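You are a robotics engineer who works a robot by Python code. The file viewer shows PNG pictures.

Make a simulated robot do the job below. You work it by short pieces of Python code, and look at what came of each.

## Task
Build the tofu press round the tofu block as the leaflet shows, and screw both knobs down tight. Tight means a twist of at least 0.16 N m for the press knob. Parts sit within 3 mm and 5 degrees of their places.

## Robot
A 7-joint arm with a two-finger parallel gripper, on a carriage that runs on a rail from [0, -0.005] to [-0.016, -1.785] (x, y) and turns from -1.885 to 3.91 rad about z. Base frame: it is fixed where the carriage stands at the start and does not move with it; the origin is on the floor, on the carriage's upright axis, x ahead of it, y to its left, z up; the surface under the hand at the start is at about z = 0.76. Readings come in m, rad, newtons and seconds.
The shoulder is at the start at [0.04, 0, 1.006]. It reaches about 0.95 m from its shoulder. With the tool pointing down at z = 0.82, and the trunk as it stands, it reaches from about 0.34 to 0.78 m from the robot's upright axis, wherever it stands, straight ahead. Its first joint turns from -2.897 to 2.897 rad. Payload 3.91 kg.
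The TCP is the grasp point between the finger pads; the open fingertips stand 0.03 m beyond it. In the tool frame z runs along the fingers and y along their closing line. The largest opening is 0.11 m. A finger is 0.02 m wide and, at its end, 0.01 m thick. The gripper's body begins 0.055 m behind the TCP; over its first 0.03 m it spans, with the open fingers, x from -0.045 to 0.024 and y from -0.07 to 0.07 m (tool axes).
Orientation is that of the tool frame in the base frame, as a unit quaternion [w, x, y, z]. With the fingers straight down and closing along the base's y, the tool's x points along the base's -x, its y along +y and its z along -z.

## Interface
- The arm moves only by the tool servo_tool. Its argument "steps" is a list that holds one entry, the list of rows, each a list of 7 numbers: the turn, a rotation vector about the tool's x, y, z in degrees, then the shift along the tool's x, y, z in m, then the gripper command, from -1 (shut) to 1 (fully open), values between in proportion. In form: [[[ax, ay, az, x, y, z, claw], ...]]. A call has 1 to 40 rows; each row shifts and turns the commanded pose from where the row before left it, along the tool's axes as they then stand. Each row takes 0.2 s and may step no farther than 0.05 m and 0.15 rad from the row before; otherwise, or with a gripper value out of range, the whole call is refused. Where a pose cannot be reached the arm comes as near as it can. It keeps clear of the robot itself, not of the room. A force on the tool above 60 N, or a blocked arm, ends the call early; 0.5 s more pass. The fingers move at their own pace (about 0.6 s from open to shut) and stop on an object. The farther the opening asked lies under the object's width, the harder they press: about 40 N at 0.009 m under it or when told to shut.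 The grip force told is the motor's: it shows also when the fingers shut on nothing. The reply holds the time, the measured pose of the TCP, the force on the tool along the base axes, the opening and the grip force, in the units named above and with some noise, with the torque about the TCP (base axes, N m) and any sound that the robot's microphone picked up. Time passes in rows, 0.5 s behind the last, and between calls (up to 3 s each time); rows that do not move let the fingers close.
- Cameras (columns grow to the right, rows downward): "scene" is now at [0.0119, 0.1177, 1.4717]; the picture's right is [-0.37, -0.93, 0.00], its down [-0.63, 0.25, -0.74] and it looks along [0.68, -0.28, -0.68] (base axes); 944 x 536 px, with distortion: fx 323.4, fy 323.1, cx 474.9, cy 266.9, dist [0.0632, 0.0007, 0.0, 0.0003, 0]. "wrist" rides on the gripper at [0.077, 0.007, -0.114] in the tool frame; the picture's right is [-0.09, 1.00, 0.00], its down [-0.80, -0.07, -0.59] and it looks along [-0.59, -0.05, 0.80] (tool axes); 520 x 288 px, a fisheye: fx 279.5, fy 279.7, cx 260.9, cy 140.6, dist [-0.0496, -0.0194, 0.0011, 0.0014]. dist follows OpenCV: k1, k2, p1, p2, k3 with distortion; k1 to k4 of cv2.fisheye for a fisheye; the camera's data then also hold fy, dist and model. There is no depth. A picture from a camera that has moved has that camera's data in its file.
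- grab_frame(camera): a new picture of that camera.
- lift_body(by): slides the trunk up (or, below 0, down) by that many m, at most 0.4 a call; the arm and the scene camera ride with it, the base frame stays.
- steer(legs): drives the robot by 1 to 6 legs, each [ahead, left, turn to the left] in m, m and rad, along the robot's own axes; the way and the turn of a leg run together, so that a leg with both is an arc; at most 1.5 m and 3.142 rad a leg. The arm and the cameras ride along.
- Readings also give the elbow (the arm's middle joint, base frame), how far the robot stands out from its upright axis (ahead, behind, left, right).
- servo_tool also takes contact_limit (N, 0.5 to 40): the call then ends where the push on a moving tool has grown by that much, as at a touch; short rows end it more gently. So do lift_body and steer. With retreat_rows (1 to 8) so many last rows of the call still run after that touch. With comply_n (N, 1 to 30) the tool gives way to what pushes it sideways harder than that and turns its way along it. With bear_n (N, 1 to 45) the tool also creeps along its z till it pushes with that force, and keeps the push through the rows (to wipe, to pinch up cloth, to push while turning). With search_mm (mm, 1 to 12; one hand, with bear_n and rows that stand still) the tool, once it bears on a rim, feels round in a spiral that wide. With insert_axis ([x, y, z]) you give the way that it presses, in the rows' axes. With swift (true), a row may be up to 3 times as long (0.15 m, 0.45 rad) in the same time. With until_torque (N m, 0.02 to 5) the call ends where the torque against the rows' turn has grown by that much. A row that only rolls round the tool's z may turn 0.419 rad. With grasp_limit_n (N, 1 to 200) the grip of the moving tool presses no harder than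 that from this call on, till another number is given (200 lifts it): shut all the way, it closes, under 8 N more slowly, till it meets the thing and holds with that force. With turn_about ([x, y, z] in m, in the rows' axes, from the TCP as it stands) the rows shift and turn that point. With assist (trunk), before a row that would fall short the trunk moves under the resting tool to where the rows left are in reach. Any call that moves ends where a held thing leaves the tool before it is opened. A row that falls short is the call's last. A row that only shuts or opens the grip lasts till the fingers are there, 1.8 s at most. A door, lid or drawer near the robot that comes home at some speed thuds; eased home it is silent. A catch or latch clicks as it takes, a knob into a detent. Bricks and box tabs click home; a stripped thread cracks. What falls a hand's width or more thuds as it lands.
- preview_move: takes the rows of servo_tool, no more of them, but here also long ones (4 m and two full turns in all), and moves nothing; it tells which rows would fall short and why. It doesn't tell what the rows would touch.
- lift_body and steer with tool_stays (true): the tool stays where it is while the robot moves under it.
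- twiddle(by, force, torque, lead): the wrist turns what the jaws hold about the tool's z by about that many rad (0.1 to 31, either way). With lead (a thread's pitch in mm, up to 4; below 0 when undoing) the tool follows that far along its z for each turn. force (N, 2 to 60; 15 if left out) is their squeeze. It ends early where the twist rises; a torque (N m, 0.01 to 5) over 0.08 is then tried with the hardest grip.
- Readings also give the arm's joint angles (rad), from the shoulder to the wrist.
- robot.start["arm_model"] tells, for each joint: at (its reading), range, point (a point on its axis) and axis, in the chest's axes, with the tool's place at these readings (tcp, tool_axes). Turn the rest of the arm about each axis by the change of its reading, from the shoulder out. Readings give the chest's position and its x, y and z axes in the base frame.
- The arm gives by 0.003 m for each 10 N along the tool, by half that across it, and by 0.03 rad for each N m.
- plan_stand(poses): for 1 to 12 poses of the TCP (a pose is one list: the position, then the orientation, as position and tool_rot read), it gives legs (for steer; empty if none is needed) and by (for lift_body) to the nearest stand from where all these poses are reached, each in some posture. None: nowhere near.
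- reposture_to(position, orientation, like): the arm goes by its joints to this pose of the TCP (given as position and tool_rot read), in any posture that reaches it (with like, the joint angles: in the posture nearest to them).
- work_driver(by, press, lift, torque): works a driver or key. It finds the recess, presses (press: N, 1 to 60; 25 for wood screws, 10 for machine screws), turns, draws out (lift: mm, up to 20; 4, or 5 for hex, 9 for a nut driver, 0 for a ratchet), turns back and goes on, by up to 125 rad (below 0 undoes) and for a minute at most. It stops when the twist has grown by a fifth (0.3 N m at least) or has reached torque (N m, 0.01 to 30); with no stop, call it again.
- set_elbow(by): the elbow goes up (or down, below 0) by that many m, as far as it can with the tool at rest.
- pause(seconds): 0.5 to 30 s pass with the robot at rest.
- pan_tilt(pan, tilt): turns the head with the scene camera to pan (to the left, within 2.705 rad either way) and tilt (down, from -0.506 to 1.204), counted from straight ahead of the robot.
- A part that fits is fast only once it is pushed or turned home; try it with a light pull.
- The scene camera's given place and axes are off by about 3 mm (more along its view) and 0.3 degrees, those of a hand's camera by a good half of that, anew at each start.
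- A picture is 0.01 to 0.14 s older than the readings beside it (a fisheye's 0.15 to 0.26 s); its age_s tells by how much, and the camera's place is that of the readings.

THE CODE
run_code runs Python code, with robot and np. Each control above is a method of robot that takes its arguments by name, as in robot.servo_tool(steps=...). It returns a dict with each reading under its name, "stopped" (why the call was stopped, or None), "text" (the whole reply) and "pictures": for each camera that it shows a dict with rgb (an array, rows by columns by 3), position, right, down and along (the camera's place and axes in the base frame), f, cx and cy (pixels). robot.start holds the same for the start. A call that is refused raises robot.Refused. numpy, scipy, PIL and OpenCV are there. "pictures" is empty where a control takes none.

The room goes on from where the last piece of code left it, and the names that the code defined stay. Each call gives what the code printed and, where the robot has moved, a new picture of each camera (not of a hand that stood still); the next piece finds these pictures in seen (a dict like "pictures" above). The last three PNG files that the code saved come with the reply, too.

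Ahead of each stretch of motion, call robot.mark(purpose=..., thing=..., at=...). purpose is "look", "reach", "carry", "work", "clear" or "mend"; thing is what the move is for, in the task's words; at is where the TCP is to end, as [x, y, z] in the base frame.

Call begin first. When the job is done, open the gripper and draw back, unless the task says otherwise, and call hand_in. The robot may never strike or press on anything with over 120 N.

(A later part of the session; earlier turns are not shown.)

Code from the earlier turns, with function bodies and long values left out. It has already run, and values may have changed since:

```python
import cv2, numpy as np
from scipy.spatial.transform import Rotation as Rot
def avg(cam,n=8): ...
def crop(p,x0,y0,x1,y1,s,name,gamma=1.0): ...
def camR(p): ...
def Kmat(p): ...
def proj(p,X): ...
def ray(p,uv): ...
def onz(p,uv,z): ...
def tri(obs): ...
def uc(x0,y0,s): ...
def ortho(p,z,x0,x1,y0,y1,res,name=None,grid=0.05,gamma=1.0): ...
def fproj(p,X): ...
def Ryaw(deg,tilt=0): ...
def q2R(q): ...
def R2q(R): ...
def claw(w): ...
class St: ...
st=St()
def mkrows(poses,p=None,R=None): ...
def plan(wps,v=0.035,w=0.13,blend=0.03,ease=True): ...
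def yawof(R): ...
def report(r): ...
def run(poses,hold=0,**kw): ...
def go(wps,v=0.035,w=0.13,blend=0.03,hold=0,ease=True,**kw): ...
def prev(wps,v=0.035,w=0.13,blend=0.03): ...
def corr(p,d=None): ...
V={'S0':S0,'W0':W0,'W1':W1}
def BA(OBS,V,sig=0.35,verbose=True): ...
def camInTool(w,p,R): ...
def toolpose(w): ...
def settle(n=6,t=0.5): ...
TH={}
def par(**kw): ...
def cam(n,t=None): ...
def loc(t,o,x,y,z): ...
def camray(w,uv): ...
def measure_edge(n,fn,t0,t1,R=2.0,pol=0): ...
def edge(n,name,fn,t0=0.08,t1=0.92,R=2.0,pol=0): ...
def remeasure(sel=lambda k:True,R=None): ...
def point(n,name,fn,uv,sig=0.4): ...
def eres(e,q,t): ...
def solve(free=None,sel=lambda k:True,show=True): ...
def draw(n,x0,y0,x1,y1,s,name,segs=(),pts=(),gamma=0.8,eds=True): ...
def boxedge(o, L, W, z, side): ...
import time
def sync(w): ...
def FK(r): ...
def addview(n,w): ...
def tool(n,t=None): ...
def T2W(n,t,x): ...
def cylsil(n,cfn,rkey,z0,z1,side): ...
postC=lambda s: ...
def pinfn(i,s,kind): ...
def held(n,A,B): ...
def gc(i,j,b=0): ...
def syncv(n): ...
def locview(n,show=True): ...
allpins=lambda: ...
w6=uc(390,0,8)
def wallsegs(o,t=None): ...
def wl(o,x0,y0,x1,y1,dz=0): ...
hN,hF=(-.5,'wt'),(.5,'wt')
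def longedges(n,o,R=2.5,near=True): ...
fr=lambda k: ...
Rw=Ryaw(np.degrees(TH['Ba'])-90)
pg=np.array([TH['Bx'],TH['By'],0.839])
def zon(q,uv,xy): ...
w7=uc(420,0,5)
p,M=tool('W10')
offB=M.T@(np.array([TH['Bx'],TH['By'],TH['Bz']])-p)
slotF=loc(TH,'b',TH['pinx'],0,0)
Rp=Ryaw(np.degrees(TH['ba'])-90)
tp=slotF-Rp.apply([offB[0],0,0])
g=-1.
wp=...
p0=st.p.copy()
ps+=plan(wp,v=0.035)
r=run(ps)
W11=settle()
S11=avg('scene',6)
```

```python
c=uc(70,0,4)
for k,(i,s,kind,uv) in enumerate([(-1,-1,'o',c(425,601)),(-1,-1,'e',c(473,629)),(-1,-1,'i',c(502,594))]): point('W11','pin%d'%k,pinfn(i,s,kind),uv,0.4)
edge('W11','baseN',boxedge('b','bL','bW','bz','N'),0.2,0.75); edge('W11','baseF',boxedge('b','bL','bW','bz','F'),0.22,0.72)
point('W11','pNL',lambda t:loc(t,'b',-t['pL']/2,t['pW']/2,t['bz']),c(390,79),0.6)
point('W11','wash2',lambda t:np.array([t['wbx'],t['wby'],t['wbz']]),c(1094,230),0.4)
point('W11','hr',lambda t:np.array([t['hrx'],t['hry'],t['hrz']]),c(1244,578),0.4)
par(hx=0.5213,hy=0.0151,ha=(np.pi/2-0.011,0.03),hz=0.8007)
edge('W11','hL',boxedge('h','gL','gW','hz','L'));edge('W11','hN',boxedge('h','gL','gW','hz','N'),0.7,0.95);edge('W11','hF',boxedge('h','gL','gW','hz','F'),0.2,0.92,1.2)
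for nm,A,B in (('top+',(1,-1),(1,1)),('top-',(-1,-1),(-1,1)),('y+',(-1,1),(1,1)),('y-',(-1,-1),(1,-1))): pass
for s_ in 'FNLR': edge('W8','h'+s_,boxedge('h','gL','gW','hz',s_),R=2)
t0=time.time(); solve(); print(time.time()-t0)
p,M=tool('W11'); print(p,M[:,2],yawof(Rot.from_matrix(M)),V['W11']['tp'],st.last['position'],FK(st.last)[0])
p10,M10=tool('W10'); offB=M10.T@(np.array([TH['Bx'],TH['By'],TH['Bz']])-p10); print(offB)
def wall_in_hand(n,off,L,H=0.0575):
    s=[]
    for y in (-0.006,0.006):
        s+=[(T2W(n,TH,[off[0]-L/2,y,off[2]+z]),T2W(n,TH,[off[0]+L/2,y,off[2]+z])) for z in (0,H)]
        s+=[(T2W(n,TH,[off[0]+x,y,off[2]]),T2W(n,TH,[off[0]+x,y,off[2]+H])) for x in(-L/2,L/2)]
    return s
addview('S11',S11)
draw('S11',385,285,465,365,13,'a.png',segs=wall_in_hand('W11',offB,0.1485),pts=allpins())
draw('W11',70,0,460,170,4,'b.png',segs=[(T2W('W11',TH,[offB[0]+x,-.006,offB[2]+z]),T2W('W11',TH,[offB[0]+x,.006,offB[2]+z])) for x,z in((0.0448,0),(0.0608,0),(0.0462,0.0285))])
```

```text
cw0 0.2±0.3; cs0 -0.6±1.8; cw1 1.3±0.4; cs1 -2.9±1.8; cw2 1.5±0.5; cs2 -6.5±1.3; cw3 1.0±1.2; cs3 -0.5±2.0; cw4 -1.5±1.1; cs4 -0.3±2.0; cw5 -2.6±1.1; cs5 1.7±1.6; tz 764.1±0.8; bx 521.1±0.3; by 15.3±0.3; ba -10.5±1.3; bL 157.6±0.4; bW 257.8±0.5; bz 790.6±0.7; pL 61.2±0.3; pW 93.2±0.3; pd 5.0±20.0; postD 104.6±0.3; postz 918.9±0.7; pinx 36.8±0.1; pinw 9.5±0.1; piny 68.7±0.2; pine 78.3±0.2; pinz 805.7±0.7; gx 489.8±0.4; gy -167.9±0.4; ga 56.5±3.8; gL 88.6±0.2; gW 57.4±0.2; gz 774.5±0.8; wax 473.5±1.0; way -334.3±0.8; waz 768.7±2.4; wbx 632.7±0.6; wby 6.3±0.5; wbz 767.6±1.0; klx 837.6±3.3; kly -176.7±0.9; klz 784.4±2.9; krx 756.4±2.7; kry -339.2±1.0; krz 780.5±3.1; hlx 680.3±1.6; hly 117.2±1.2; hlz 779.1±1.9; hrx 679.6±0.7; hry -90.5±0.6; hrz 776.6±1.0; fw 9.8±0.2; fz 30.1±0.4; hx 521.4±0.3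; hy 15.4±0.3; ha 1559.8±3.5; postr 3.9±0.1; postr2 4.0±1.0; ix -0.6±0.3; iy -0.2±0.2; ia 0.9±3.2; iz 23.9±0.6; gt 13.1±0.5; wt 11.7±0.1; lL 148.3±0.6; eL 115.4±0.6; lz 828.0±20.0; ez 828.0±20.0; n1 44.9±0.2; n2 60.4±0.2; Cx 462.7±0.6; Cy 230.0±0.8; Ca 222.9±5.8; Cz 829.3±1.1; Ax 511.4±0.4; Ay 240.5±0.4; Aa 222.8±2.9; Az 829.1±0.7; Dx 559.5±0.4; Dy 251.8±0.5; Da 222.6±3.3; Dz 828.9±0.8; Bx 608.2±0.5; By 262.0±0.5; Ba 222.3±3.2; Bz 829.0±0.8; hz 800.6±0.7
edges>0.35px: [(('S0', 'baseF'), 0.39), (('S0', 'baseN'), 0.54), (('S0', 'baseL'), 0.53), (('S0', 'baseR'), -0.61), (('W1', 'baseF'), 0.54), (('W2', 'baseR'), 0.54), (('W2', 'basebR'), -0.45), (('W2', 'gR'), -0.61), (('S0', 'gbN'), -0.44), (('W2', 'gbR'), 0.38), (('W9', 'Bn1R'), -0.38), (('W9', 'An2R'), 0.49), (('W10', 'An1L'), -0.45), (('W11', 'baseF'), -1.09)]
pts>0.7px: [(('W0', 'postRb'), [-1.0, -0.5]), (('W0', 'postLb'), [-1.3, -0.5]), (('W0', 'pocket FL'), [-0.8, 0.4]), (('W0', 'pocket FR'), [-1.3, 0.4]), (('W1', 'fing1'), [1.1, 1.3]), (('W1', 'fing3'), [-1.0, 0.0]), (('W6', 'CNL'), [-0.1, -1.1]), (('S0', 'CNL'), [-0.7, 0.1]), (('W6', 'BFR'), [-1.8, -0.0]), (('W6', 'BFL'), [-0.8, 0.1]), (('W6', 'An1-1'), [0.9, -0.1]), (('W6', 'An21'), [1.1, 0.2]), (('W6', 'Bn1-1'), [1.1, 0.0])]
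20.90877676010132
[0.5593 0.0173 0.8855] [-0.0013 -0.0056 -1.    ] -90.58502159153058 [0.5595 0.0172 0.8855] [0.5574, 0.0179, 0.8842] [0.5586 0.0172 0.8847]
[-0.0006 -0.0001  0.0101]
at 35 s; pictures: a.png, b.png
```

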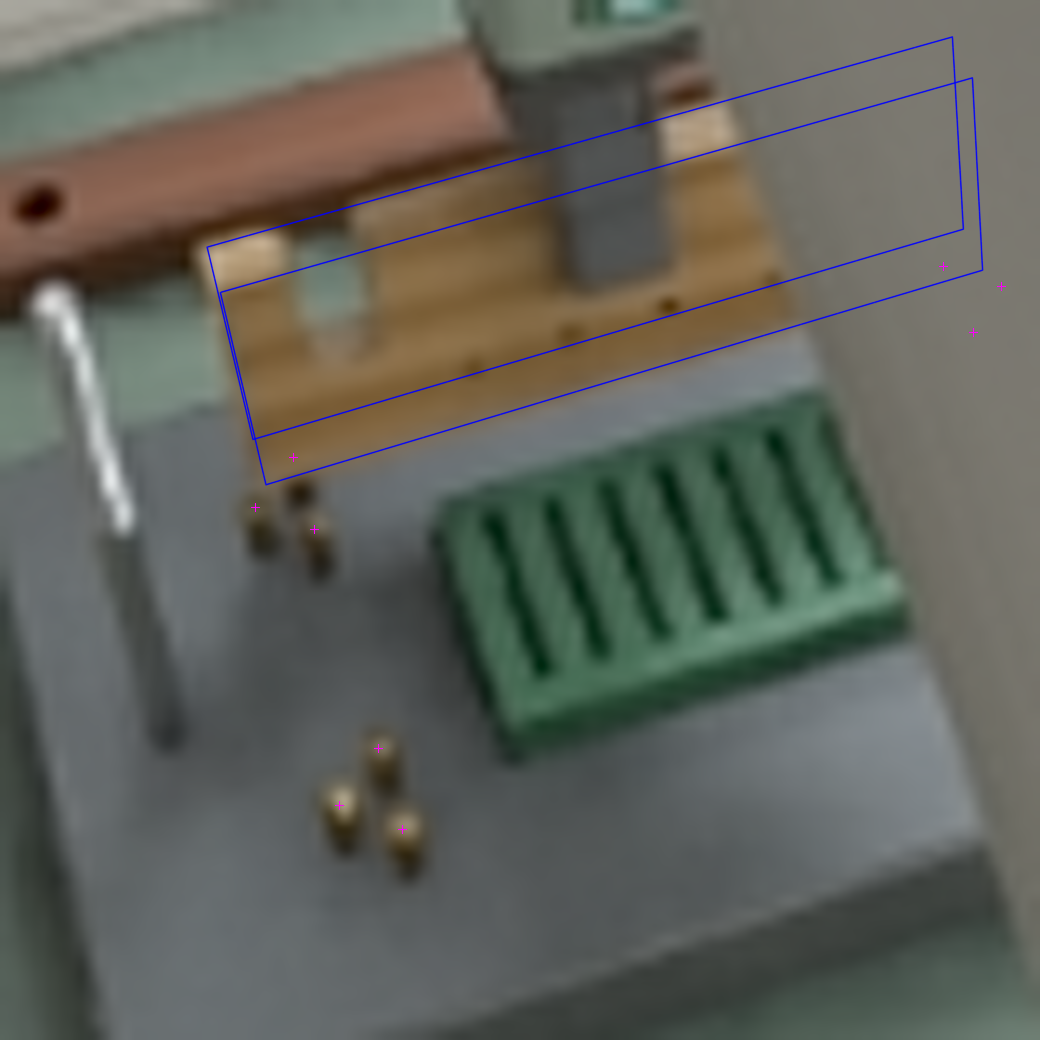

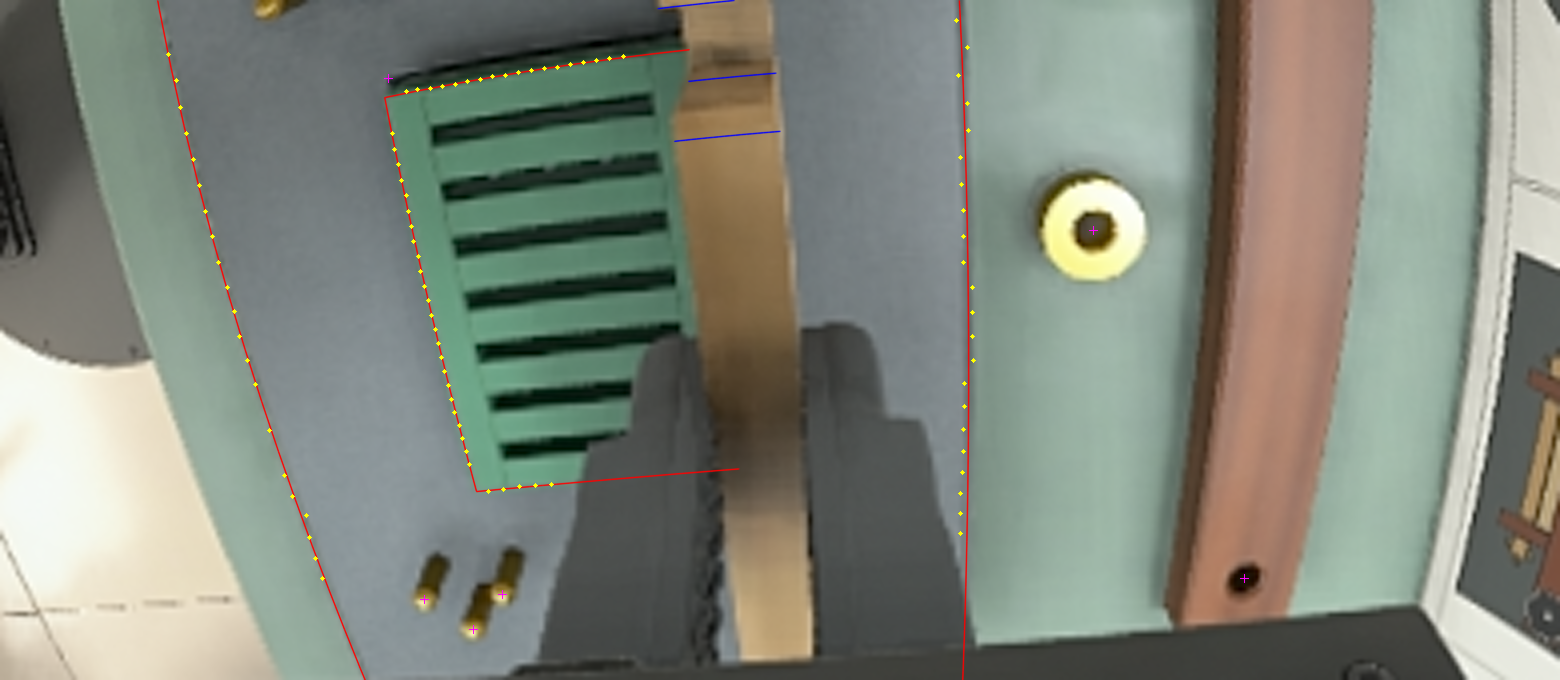

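```python
def toolray(n,uv):
    q=cam(n); p,M=tool(n); return M.T@(q['position']-p), ray(q,uv)@M
def ontoolz(n,uv,z):
    o,d=toolray(n,uv); return o+d*((z-o[2])/d[:,2])[:,None]
crop(W11,225,0,285,50,18,'a.png',1.0)
prof=W11['rgb'][0:45,250:260].mean((1,2)); print(np.round(prof,0))
for v in (15,16,17,26,27,28,32,33,34): print(v,[np.round(ontoolz('W11',[255,v],z)[0,0]*1e3,1) for z in (0.0101,0.0116,0.0131,0.0386)])
crop(S11,385,285,465,365,13,'b.png',1.0)
```

```text
[104. 100. 103. 101. 100. 103. 103. 104.  99. 101.  95.  83.  70.  64.  62.  47.  55.  69.  71.  71.  72.  73.  78.  80.  76.  77.  92. 104. 107.
 106. 105. 104. 106. 107. 107. 108. 108. 107. 106. 105. 104. 103. 103. 102. 100.]
15 [np.float64(52.9), np.float64(52.6), np.float64(52.3), np.float64(47.7)]
16 [np.float64(52.4), np.float64(52.1), np.float64(51.8), np.float64(47.1)]
17 [np.float64(51.9), np.float64(51.6), np.float64(51.3), np.float64(46.5)]
26 [np.float64(47.6), np.float64(47.3), np.float64(47.0), np.float64(41.2)]
27 [np.float64(47.2), np.float64(46.8), np.float64(46.5), np.float64(40.6)]
28 [np.float64(46.7), np.float64(46.3), np.float64(46.0), np.float64(40.0)]
32 [np.float64(44.8), np.float64(44.4), np.float64(44.0), np.float64(37.7)]
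33 [np.float64(44.3), np.float64(43.9), np.float64(43.5), np.float64(37.1)]
34 [np.float64(43.8), np.float64(43.4), np.float64(43.0), np.float64(36.5)]
at 35 s; pictures: a.png, b.png
```

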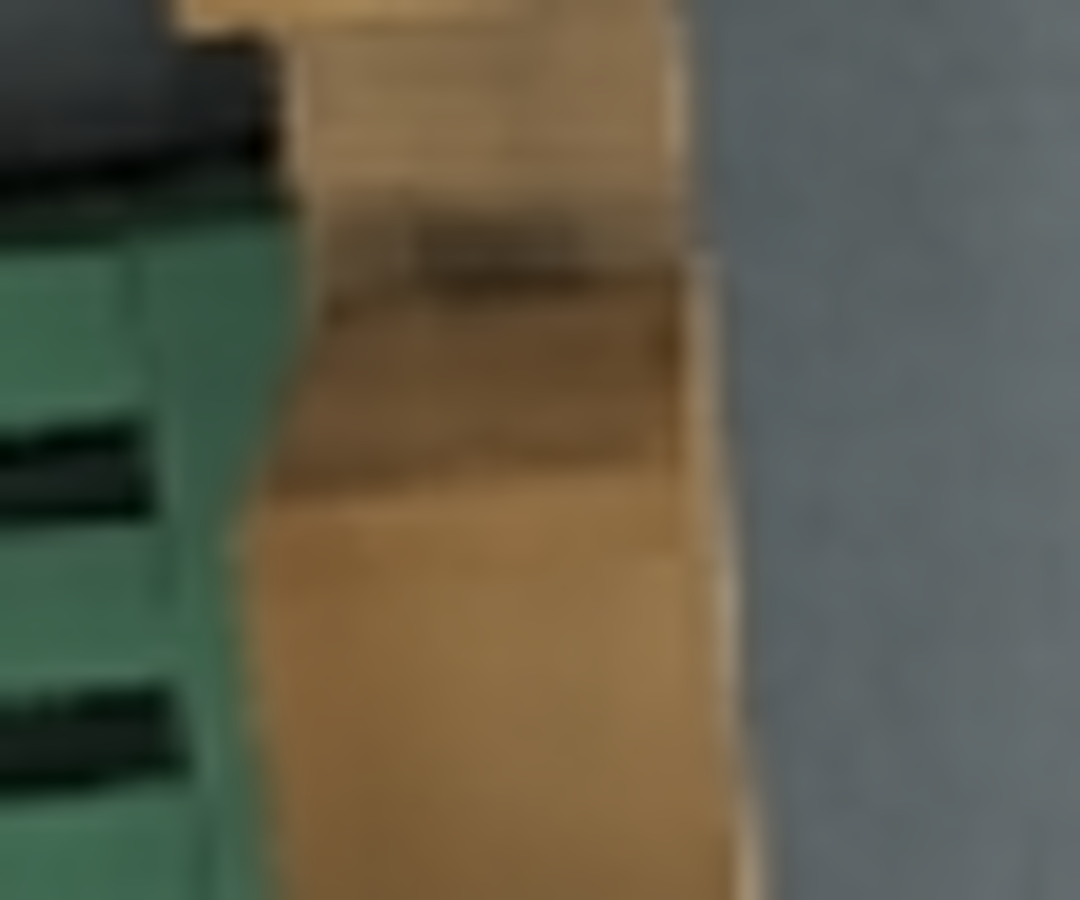

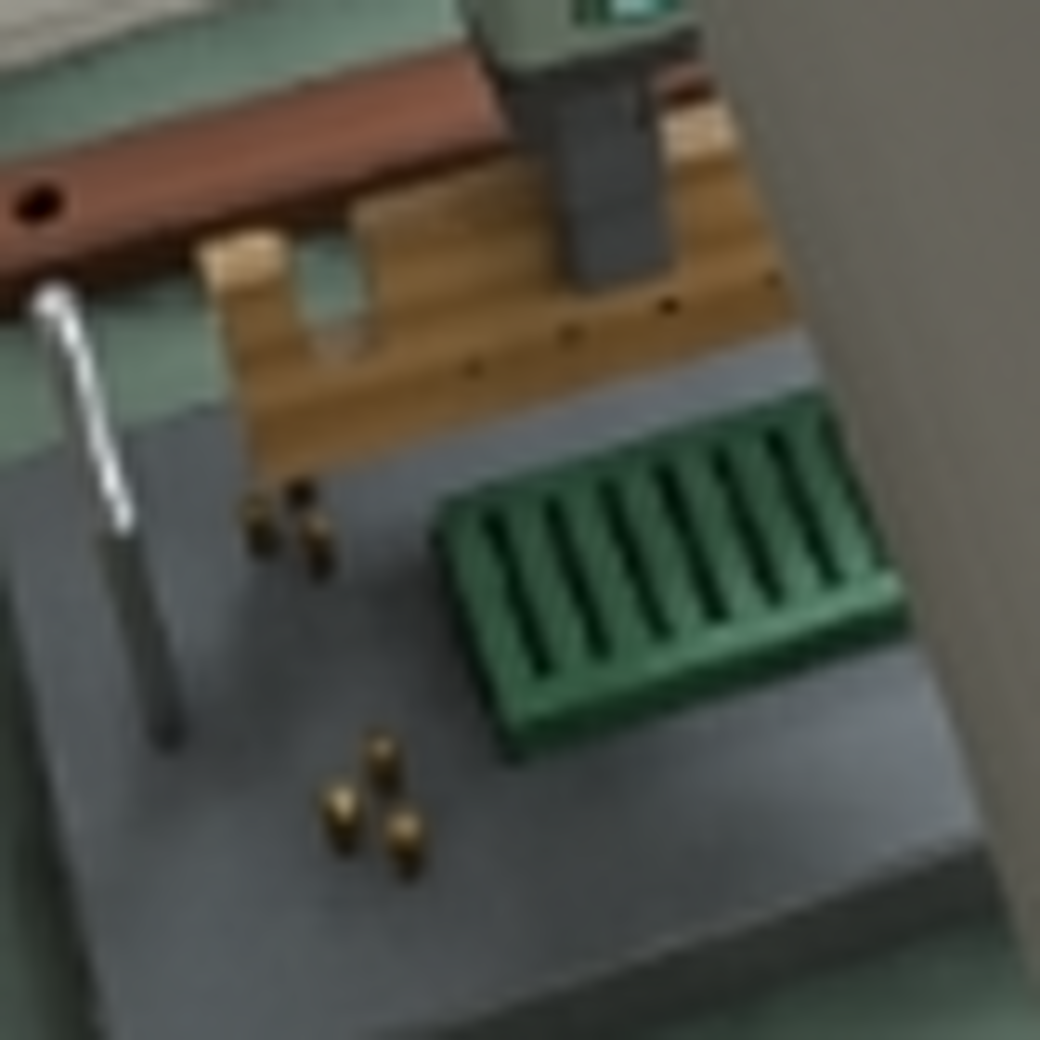

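```python
syncv('W11')
slotF=loc(TH,'b',TH['pinx'],0,0); Rp=Ryaw(np.degrees(TH['ba'])-90)
tp=slotF-Rp.apply([0.0004,0,0]); print(tp)
ps=[(np.r_[tp[:2],z],Rp,-1.) for z in (0.881,0.877,0.874,0.871,0.867,0.863,0.860,0.858,0.856,0.854)]
r=run(ps,contact_limit=8)
W12=settle(); addview('W12',W12)
draw('W12',70,0,460,170,4,'a.png',pts=allpins())
S12=avg('scene',6); crop(S12,385,285,465,365,12,'b.png',0.8)
```

```text
[0.558  0.0145 0.    ]
t 37.6 pos [0.5559, 0.014, 0.86] err mm [-2.1 -0.5  6. ] rot err deg [ 0.08 -0.57  0.11] F [0.8, 0.3, 0.6] T [0.02, -0.04, 0.01] w 0.0108 gf 40.2 stopped stopped in row 9: the force on the tool changed by as much as was asked; the commanded pose now lies on the row's line, as far along as the tool got
    ['joint angles: [-0.154, 0.59, -0.164, 1.806, 0.136, 0.747, 1.497]', "joints allow a turn about the tool's z of: [2.269, -5.411]", 'chest position: [0.0003, -0.0001, 1.0068]', 'stops so far: 1, the hardest at 106 N', "stopped in row 9: the force on the tool changed by as much as was asked; the commanded pose now lies on the row's line, as far along as the tool got"]
settled [0.5558 0.0133 0.8604] yaw -90.50 err mm [-0.1 -0.7  0.4] rot err [ 0.13  0.37 -0.01] F [0.65, 0.44, 0.33] w 0.0108 gf 39.7
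at 38 s; pictures: scene, wrist, a.png, b.png
```

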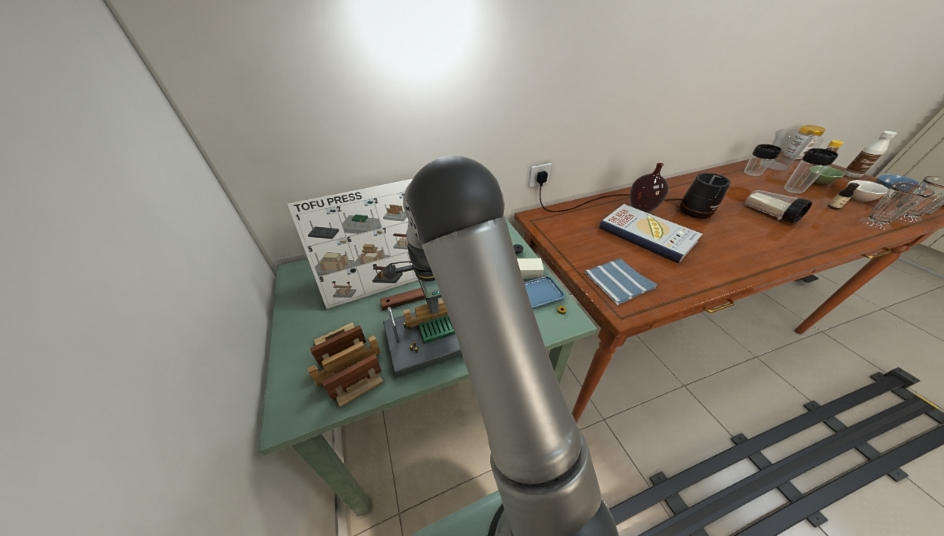

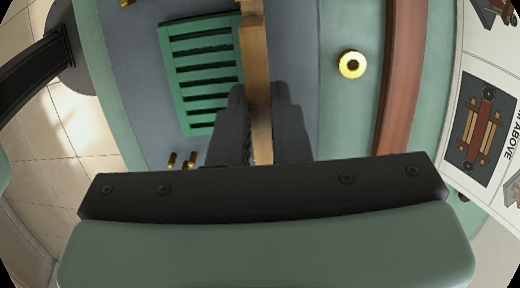

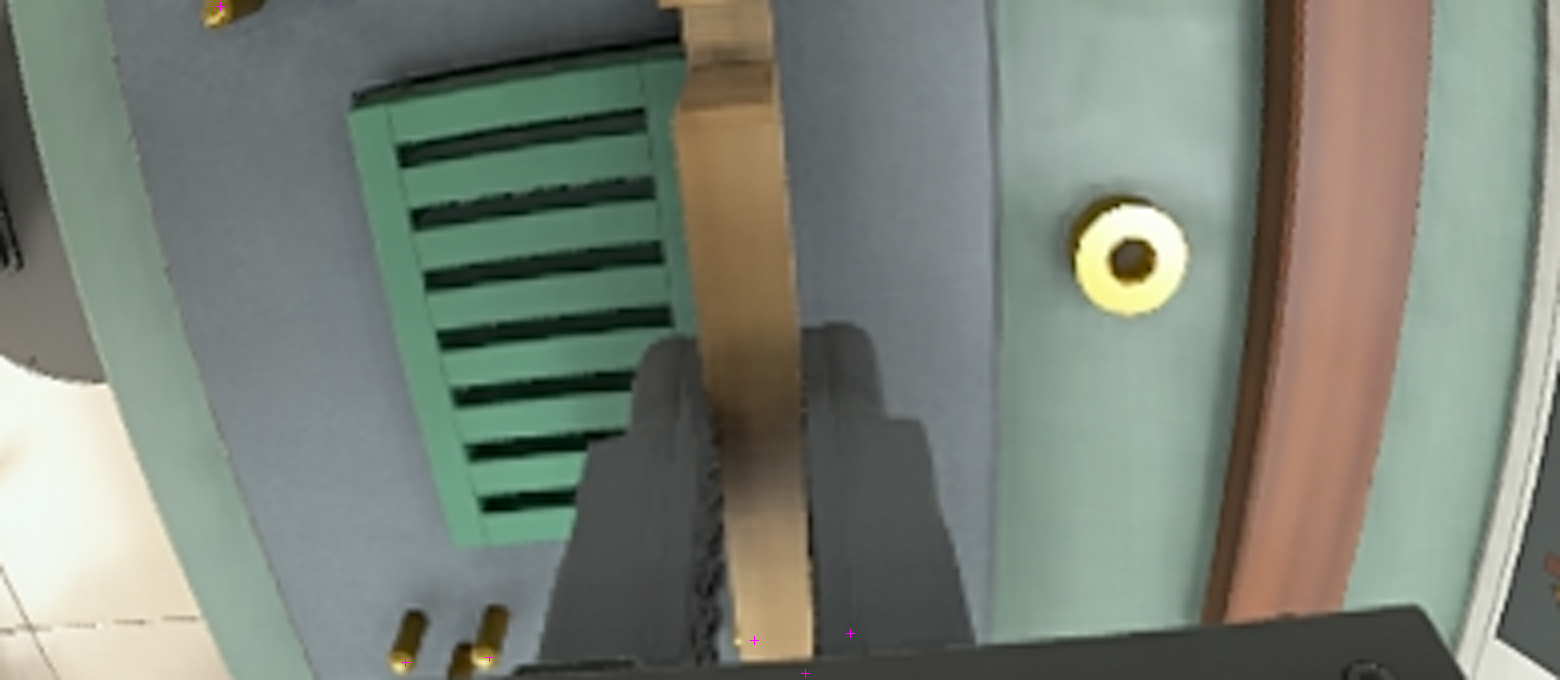

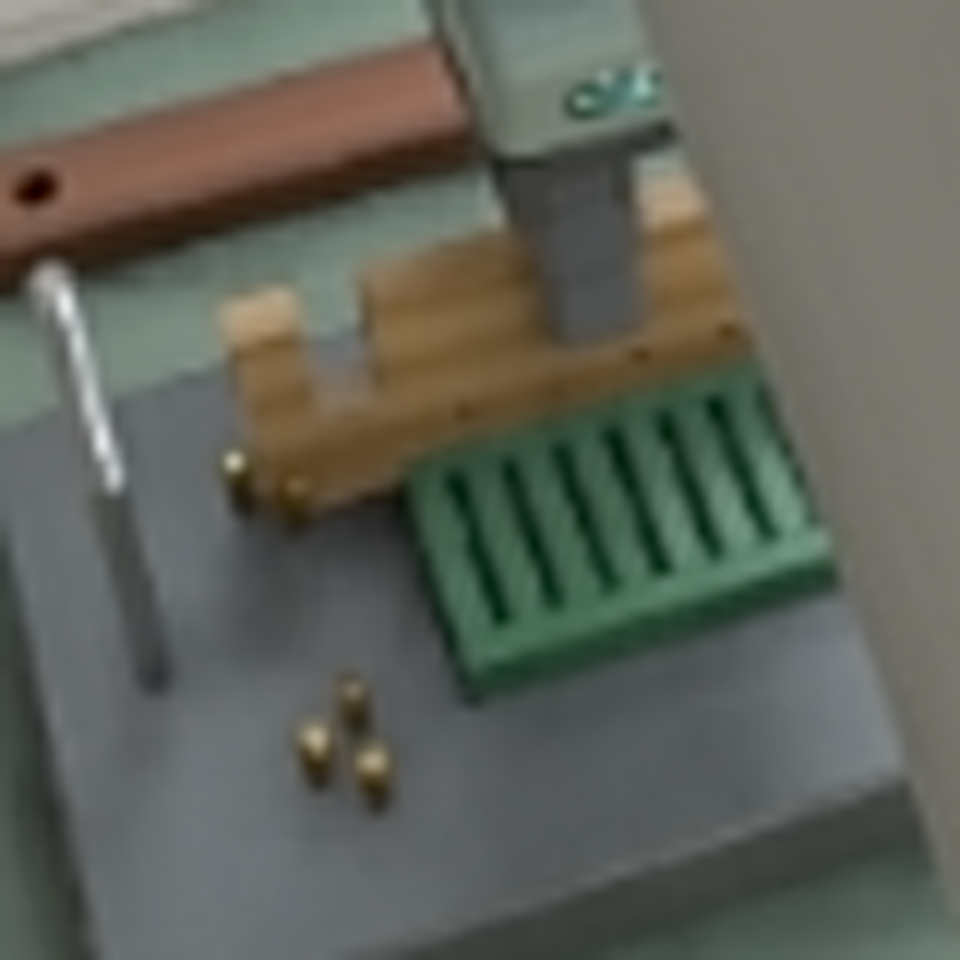

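```python
c=uc(70,0,4)
for k,(i,s,kind,uv) in enumerate([(-1,-1,'o',c(404,663)),(-1,-1,'i',c(486,657))]): point('W12','pin%d'%k,pinfn(i,s,kind),uv,0.5)
def basegrate(n):
    edge(n,'baseN',boxedge('b','bL','bW','bz','N'),0.25,0.75,2.5)
    edge(n,'hL',boxedge('h','gL','gW','hz','L'),R=2.5);edge(n,'hN',boxedge('h','gL','gW','hz','N'),0.7,0.95,2.5);edge(n,'hF',boxedge('h','gL','gW','hz','F'),0.2,0.92,1.5,pol=0)
point('W12','wash2',lambda t:np.array([t['wbx'],t['wby'],t['wbz']]),c(1131,260),0.4)
point('W12','pNL',lambda t:loc(t,'b',-t['pL']/2,t['pW']/2,t['bz']),c(353,96),0.6)
locview('W12',False); basegrate('W12'); locview('W12')
wb=T2W('W12',TH,[0.0004,0,0.0676]); print('wall foot',wb,'slot',slotF)
if wb[2]<0.794:
    syncv('W12')
    robot.mark(purpose='clear',thing='long wall',at=[0.557,0.014,0.92])
    r=run([(st.p.copy(),st.R,claw(0.034))])
    pA=np.array([TH['Ax'],TH['Ay'],0.878]); Rw=Ryaw(np.degrees(TH['Aa'])-90); g=claw(0.034)
    robot.mark(purpose='reach',thing='long wall',at=[pA[0],pA[1],0.839])
    wp=[(np.r_[st.p[:2],0.945],Rp,g),([0.553,0.05,0.98],Rp,g),([0.516,0.215,0.975],Rw,g),(pA+[0,0,0.05],Rw,g),(pA,Rw,g)]
    r=go(wp,v=0.035)
    W13=settle(); addview('W13',W13)
    draw('W13',110,0,410,170,5,'a.png',segs=sum([wallsegs(o) for o in 'ACD'],[]))
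```

```text
W12 tool [0.5568 0.014  0.861 ] yaw -90.50 z axis [ 0.0038  0.0036 -1.    ] corr mm [0.9833 0.7488 0.6273]

edges>0.35px: []
pts>0.7px: [(('W12', 'pin0'), [-0.8, -0.0]), (('W12', 'pNL'), [-0.1, -1.3])]
W12 tool [0.5571 0.014  0.8611] yaw -90.50 z axis [ 0.0037  0.0036 -1.    ] corr mm [1.3126 0.7537 0.7453]
wall foot [0.5574 0.0147 0.7935] slot [0.558  0.0149 0.    ]
t 38.6 pos [0.5548, 0.0148, 0.8607] err mm [-2.3  0.8 -0.4] rot err deg [ 0.04 -0.03  0.01] F [-0.4, 0.1, 1.2] T [-0.01, 0.02, 0.0] w 0.0341 gf 0.0 stopped None
    ['mean force: [1.14, 0.0, 0.08]', 'joint angles: [-0.154, 0.59, -0.164, 1.806, 0.136, 0.752, 1.497]', "joints allow a turn about the tool's z of: [2.269, -5.411]", 'chest position: [0.0003, -0.0001, 1.0068]', 'stops so far: 1, the hardest at 106 N']
t 41.7 pos [0.5107, 0.2413, 0.8771] err mm [-0.7  0.8 -0.9] rot err deg [ 0.05  0.25 -0.26] F [0.0, -0.8, -0.2] T [-0.02, 0.01, 0.01] w 0.0341 gf 0.0 stopped None
    ['joint angles: [-0.527, 0.588, -0.072, 1.738, 0.056, 0.822, 1.782]', "joints allow a turn about the tool's z of: [1.92, -5.585]", 'chest position: [0.0003, -0.0001, 1.0069]', 'stops so far: 1, the hardest at 106 N']
settled [0.5112 0.241  0.879 ] yaw -77.44 err mm [-0.2  0.4  1. ] rot err [-0.06  0.18 -0.2 ] F [-0.27, 0.14, 0.01] w 0.0341 gf 0.1
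at 42 s; pictures: scene, wrist, a.png
```

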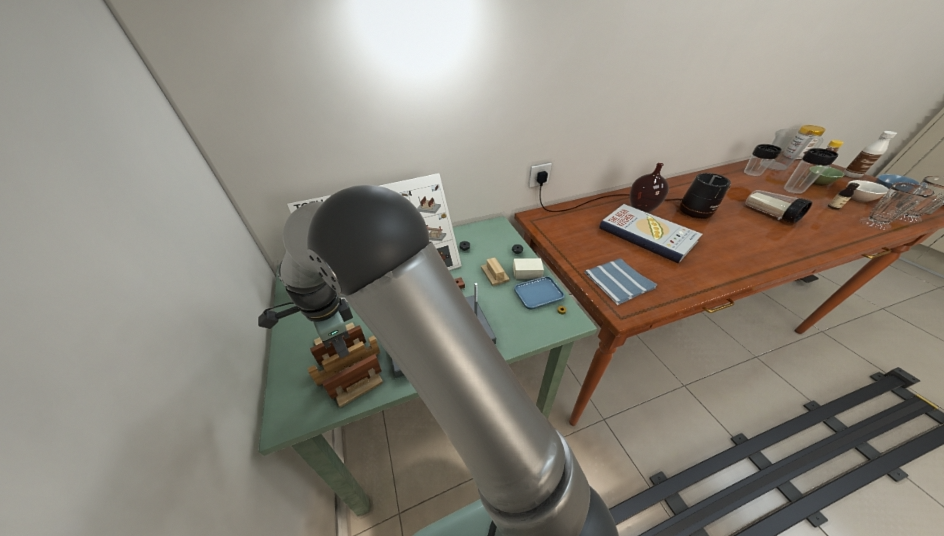

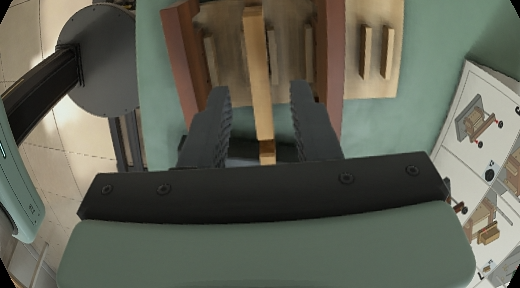

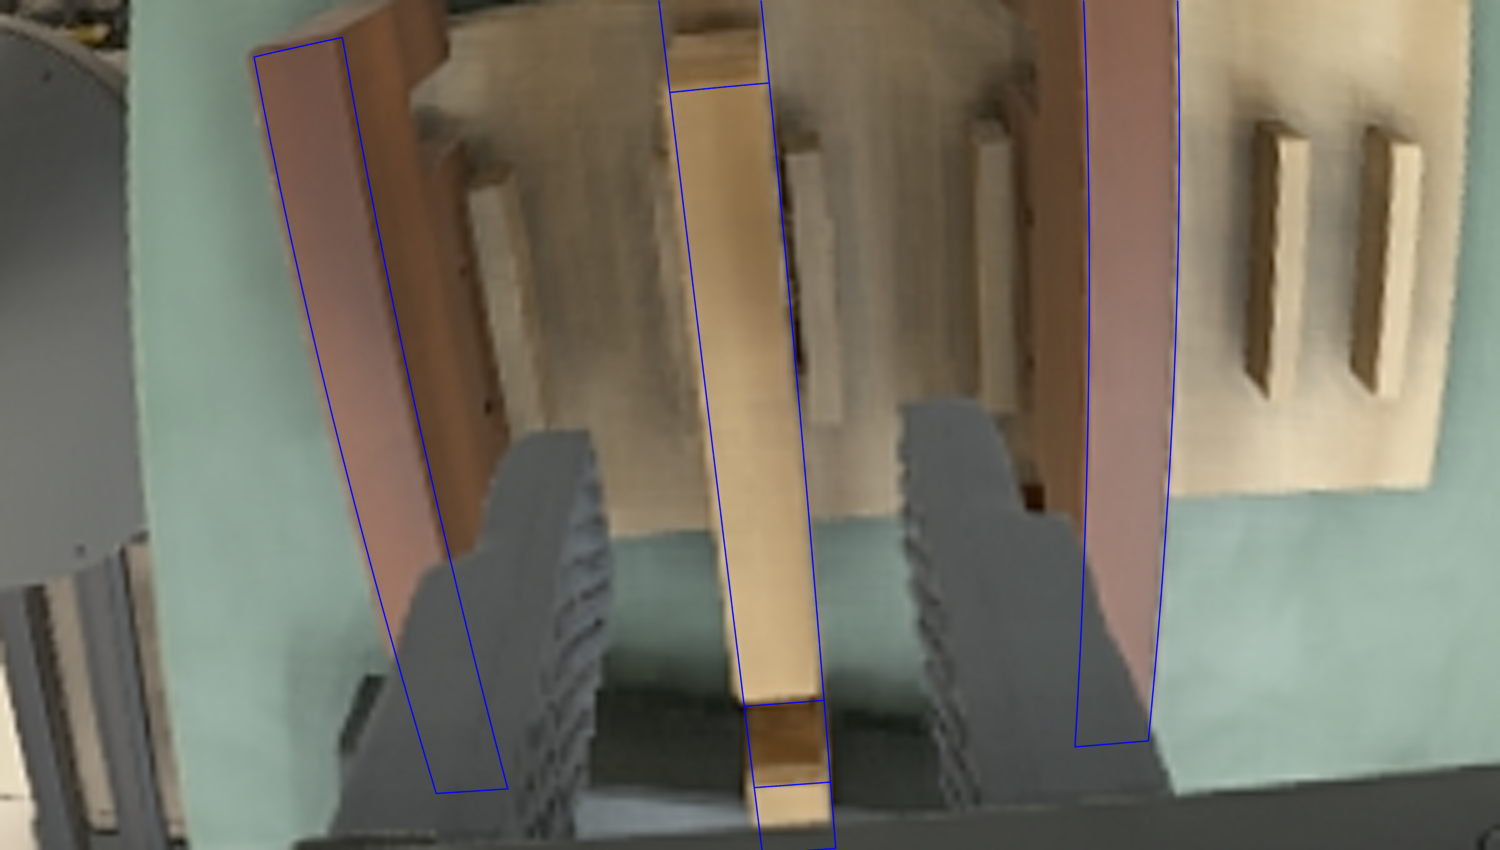

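```python
longedges('W13','A',R=3)
edge('W13','CsN',wl('C',hN,(-.1,'eL'),hN,(.5,'eL')),0.03,0.97,2.5);edge('W13','CsF',wl('C',hF,(-.1,'eL'),hF,(.5,'eL')),0.03,0.97,2.5)
edge('W13','CL',wl('C',hN,(.5,'eL'),hF,(.5,'eL')),0.25,0.75,2.)
edge('W13','DsF',wl('D',hF,(-.4,'eL'),hF,(.45,'eL')),0.03,0.97,2.5)
fr=lambda k:(k[0]=='C' or k.startswith('W13_'))
solve(fr,lambda k:k[1][0] in 'ABCD',False); remeasure(lambda k:k[0]=='W13',1.5); solve(fr,lambda k:k[1][0] in 'ACD' and k[0] in('W13','W6','S0'))
draw('W13',110,0,410,170,5,'a.png'); print(tool('W13')[0])
syncv('W13')
Rw=Ryaw(np.degrees(TH['Aa'])-90); pg=np.array([TH['Ax'],TH['Ay'],0.839])
r=go([(pg+[0,0,0.022],Rw,st.g),(pg,Rw,claw(0.028))],v=0.012,contact_limit=6)
if not r['stopped']:
    r=run([(pg,Rw,-1.0)])
    W14=settle(); addview('W14',W14)
    draw('W14',110,0,410,170,5,'b.png',segs=sum([wallsegs(o) for o in 'ACD'],[]))
    print(np.round(W14['rgb'][0:45,250:260].mean((1,2)),0))
```

```text
Cx 462.6±0.2; Cy 230.1±0.2; Ca 223.9±3.6; Cz 829.3±0.3
edges>0.35px: [(('W13', 'AsN'), -0.52), (('W13', 'AsF'), 0.38), (('W13', 'An1R'), -0.55)]
pts>0.7px: [(('W6', 'CNL'), [-0.1, -1.3]), (('S0', 'CNL'), [-0.8, 0.2]), (('W6', 'An1-1'), [0.9, -0.1]), (('W6', 'An21'), [1.1, 0.2])]
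[0.5118 0.2402 0.8784]
t 44.5 pos [0.5089, 0.2419, 0.839] err mm [-2.5  1.4  0. ] rot err deg [0.21 0.27 0.15] F [-0.9, -0.1, 0.4] T [0.0, 0.04, 0.01] w 0.0278 gf 0.1 stopped None
    ['joint angles: [-0.524, 0.651, -0.065, 1.759, 0.066, 0.737, 1.768]', "joints allow a turn about the tool's z of: [1.92, -5.585]", 'chest position: [0.0003, -0.0001, 1.0069]', 'stops so far: 1, the hardest at 106 N']
t 45.0 pos [0.5089, 0.2419, 0.839] err mm [-2.5  1.4  0. ] rot err deg [0.23 0.11 0.15] F [0.0, 0.1, -0.3] T [-0.06, -0.01, -0.01] w 0.0109 gf 39.8 stopped None
    ['mean force: [0.19, 0.0, 0.29]', 'joint angles: [-0.524, 0.651, -0.065, 1.759, 0.066, 0.737, 1.768]', "joints allow a turn about the tool's z of: [1.92, -5.585]", 'chest position: [0.0003, -0.0001, 1.0069]', 'stops so far: 1, the hardest at 106 N']
settled [0.5093 0.2406 0.8395] yaw -77.10 err mm [-2.1  0.   0.5] rot err [0.16 0.16 0.14] F [0.7, -0.25, -0.22] w 0.0109 gf 40.2
[59. 55. 57. 57. 56. 59. 60. 59. 56. 56. 51. 48. 37. 31. 29. 28. 43. 55. 60. 65. 68. 71. 77. 79. 75. 70. 72. 76. 78. 78. 78. 79. 76. 77. 75. 75. 75.
 75. 74. 74. 74. 75. 75. 75. 75.]
at 46 s; pictures: scene, wrist, a.png, b.png
```

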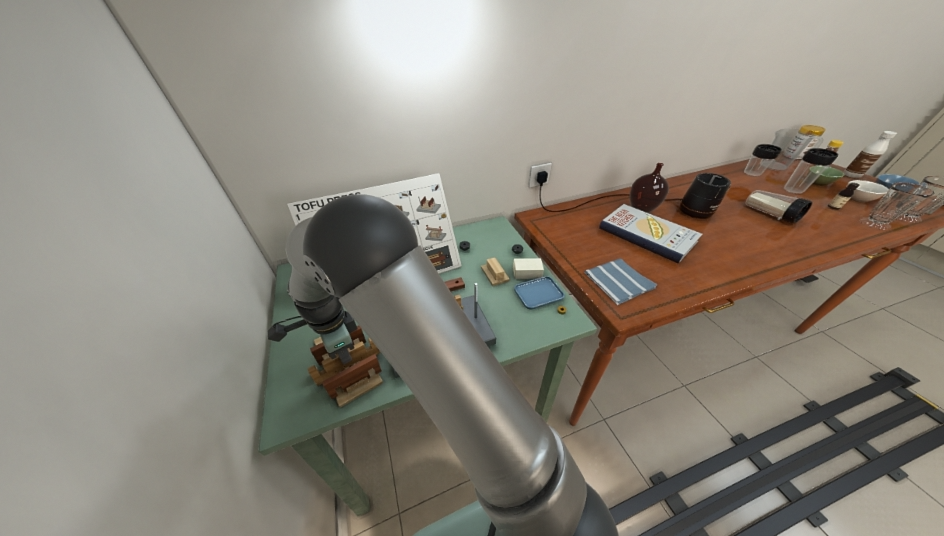

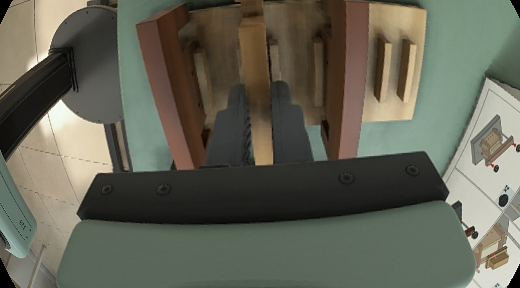

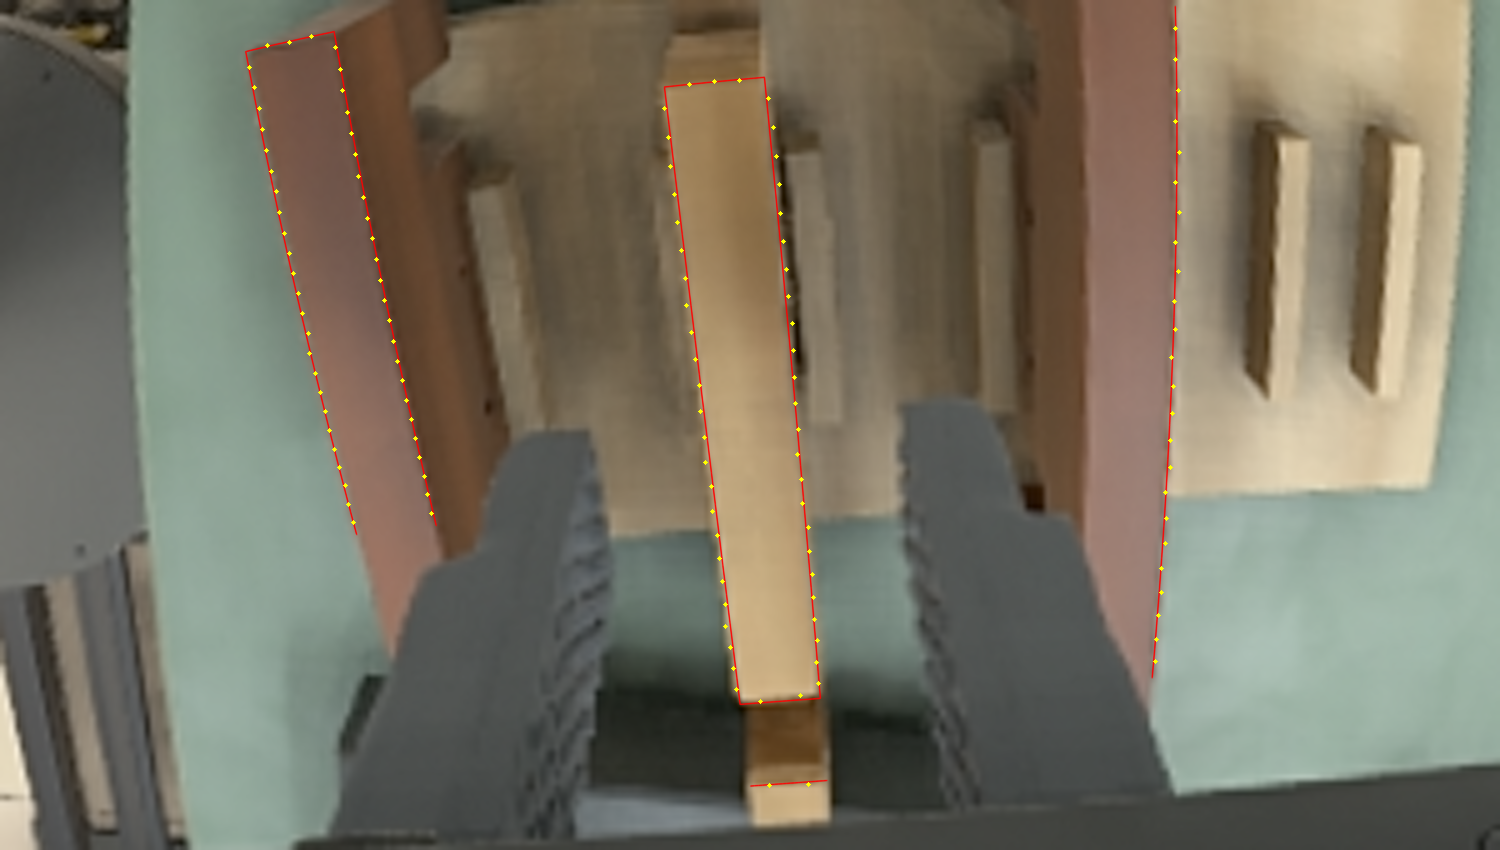

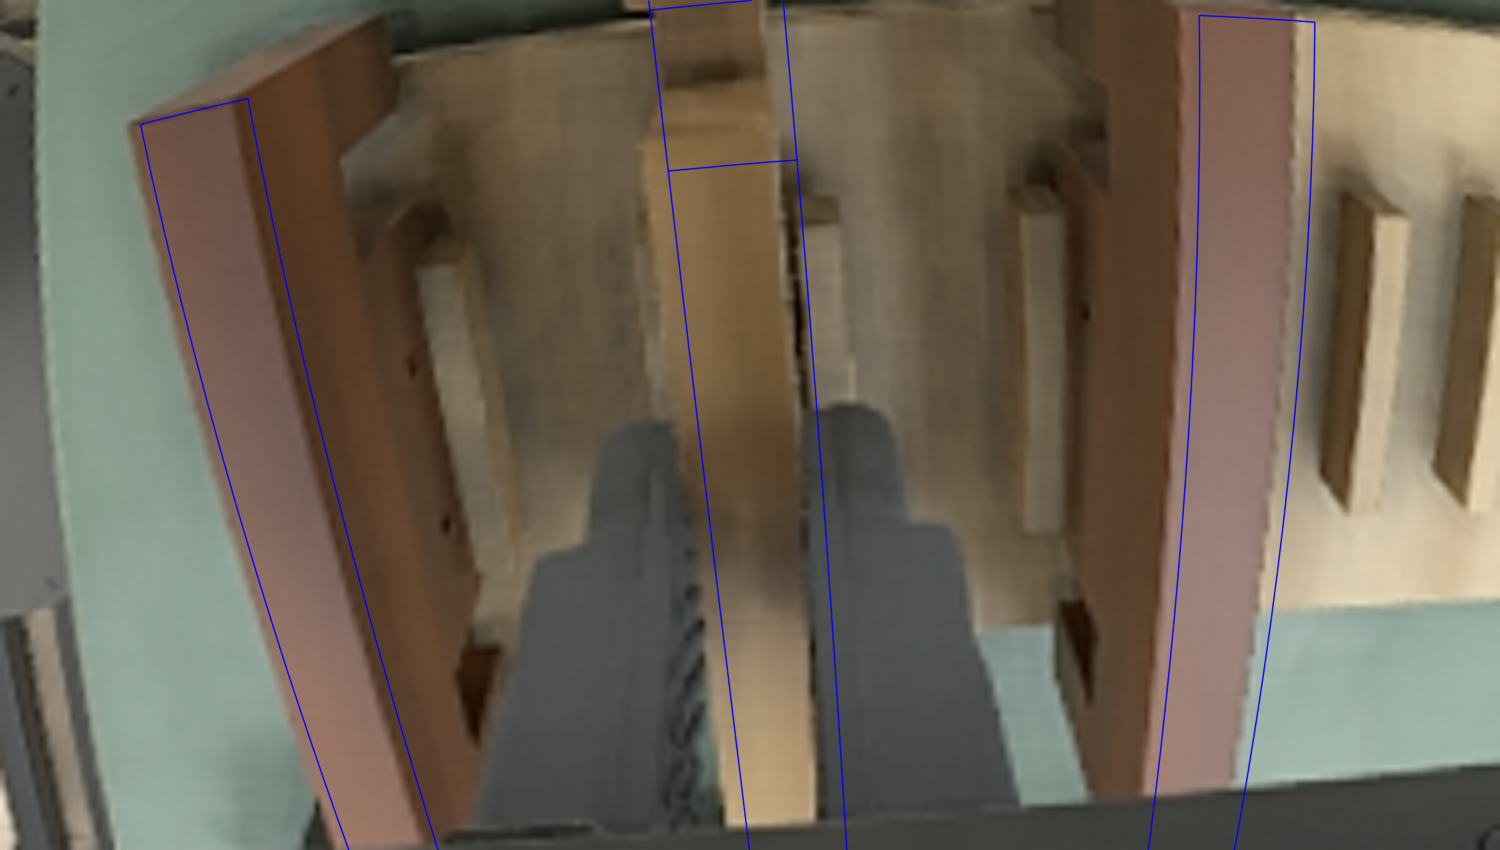

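```python
st.p=np.array([TH['Ax'],TH['Ay'],0.839]); st.R=Rw
slotN=loc(TH,'b',-TH['pinx'],0,0); tp=slotN-Rp.apply([0.0003,0,0]); tp[2]=0.884
robot.mark(purpose='carry',thing='long wall',at=[tp[0],tp[1],0.860])
g=-1.
def liftgo(wp,v=0.035,w=0.13,first=(0.006,0.02),**kw):
    p0=st.p.copy(); ps=[(p0+[0,0,d],st.R,st.g) for d in first]; st.p=ps[-1][0]; ps+=plan(wp,v=v,w=w); st.p=p0
    return run(ps,**kw)
wp=[(st.p+[0,0,0.10],Rw,g),([0.503,0.20,0.995],Ryaw(-81),g),([0.485,0.04,0.985],Rp,g),([tp[0],tp[1],0.945],Rp,g),(tp,Rp,g)]
r=liftgo(wp)
W15=settle(); addview('W15',W15)
par(Fx=0.5578,Fy=0.0147,Fa=(-0.0105,0.02),Fz=0.851)
def wallsegs(o,t=None):
    t=TH if t is None else t; L=t['lL' if o in 'ABFN' else 'eL']/2; h=t['wt']/2; z=t[o+'z']; s=[]
    for x in(-h,h): s.append((loc(t,o,x,-L,z),loc(t,o,x,L,z)))
    for y in ([-L,L]+([-t['n1'],t['n1'],-t['n2'],t['n2']] if o in 'ABFN' else [])): s.append((loc(t,o,-h,y,z),loc(t,o,h,y,z)))
    return s
draw('W15',110,0,500,170,4,'a.png',pts=allpins(),segs=wallsegs('F'))
S15=avg('scene',6); crop(S15,385,285,465,365,12,'b.png',0.8)
```

```text
t 49.1 pos [0.4828, 0.0153, 0.883] err mm [-1.5 -0.1 -1. ] rot err deg [ 0.32 -0.    0.11] F [0.7, 0.1, -0.7] T [0.03, -0.01, 0.03] w 0.0109 gf 40.2 stopped None
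    ['joint angles: [-0.223, 0.412, -0.225, 2.044, 0.143, 0.7, 1.485]', "joints allow a turn about the tool's z of: [2.269, -5.585]", 'chest position: [0.0004, -0.0001, 1.0069]', 'stops so far: 1, the hardest at 106 N']
settled [0.4838 0.014  0.8857] yaw -90.43 err mm [-0.4 -1.4  1.7] rot err [ 0.14 -0.06  0.17] F [0.38, 0.25, -0.8] w 0.0109 gf 40.0
at 50 s; pictures: scene, wrist, a.png, b.png
```

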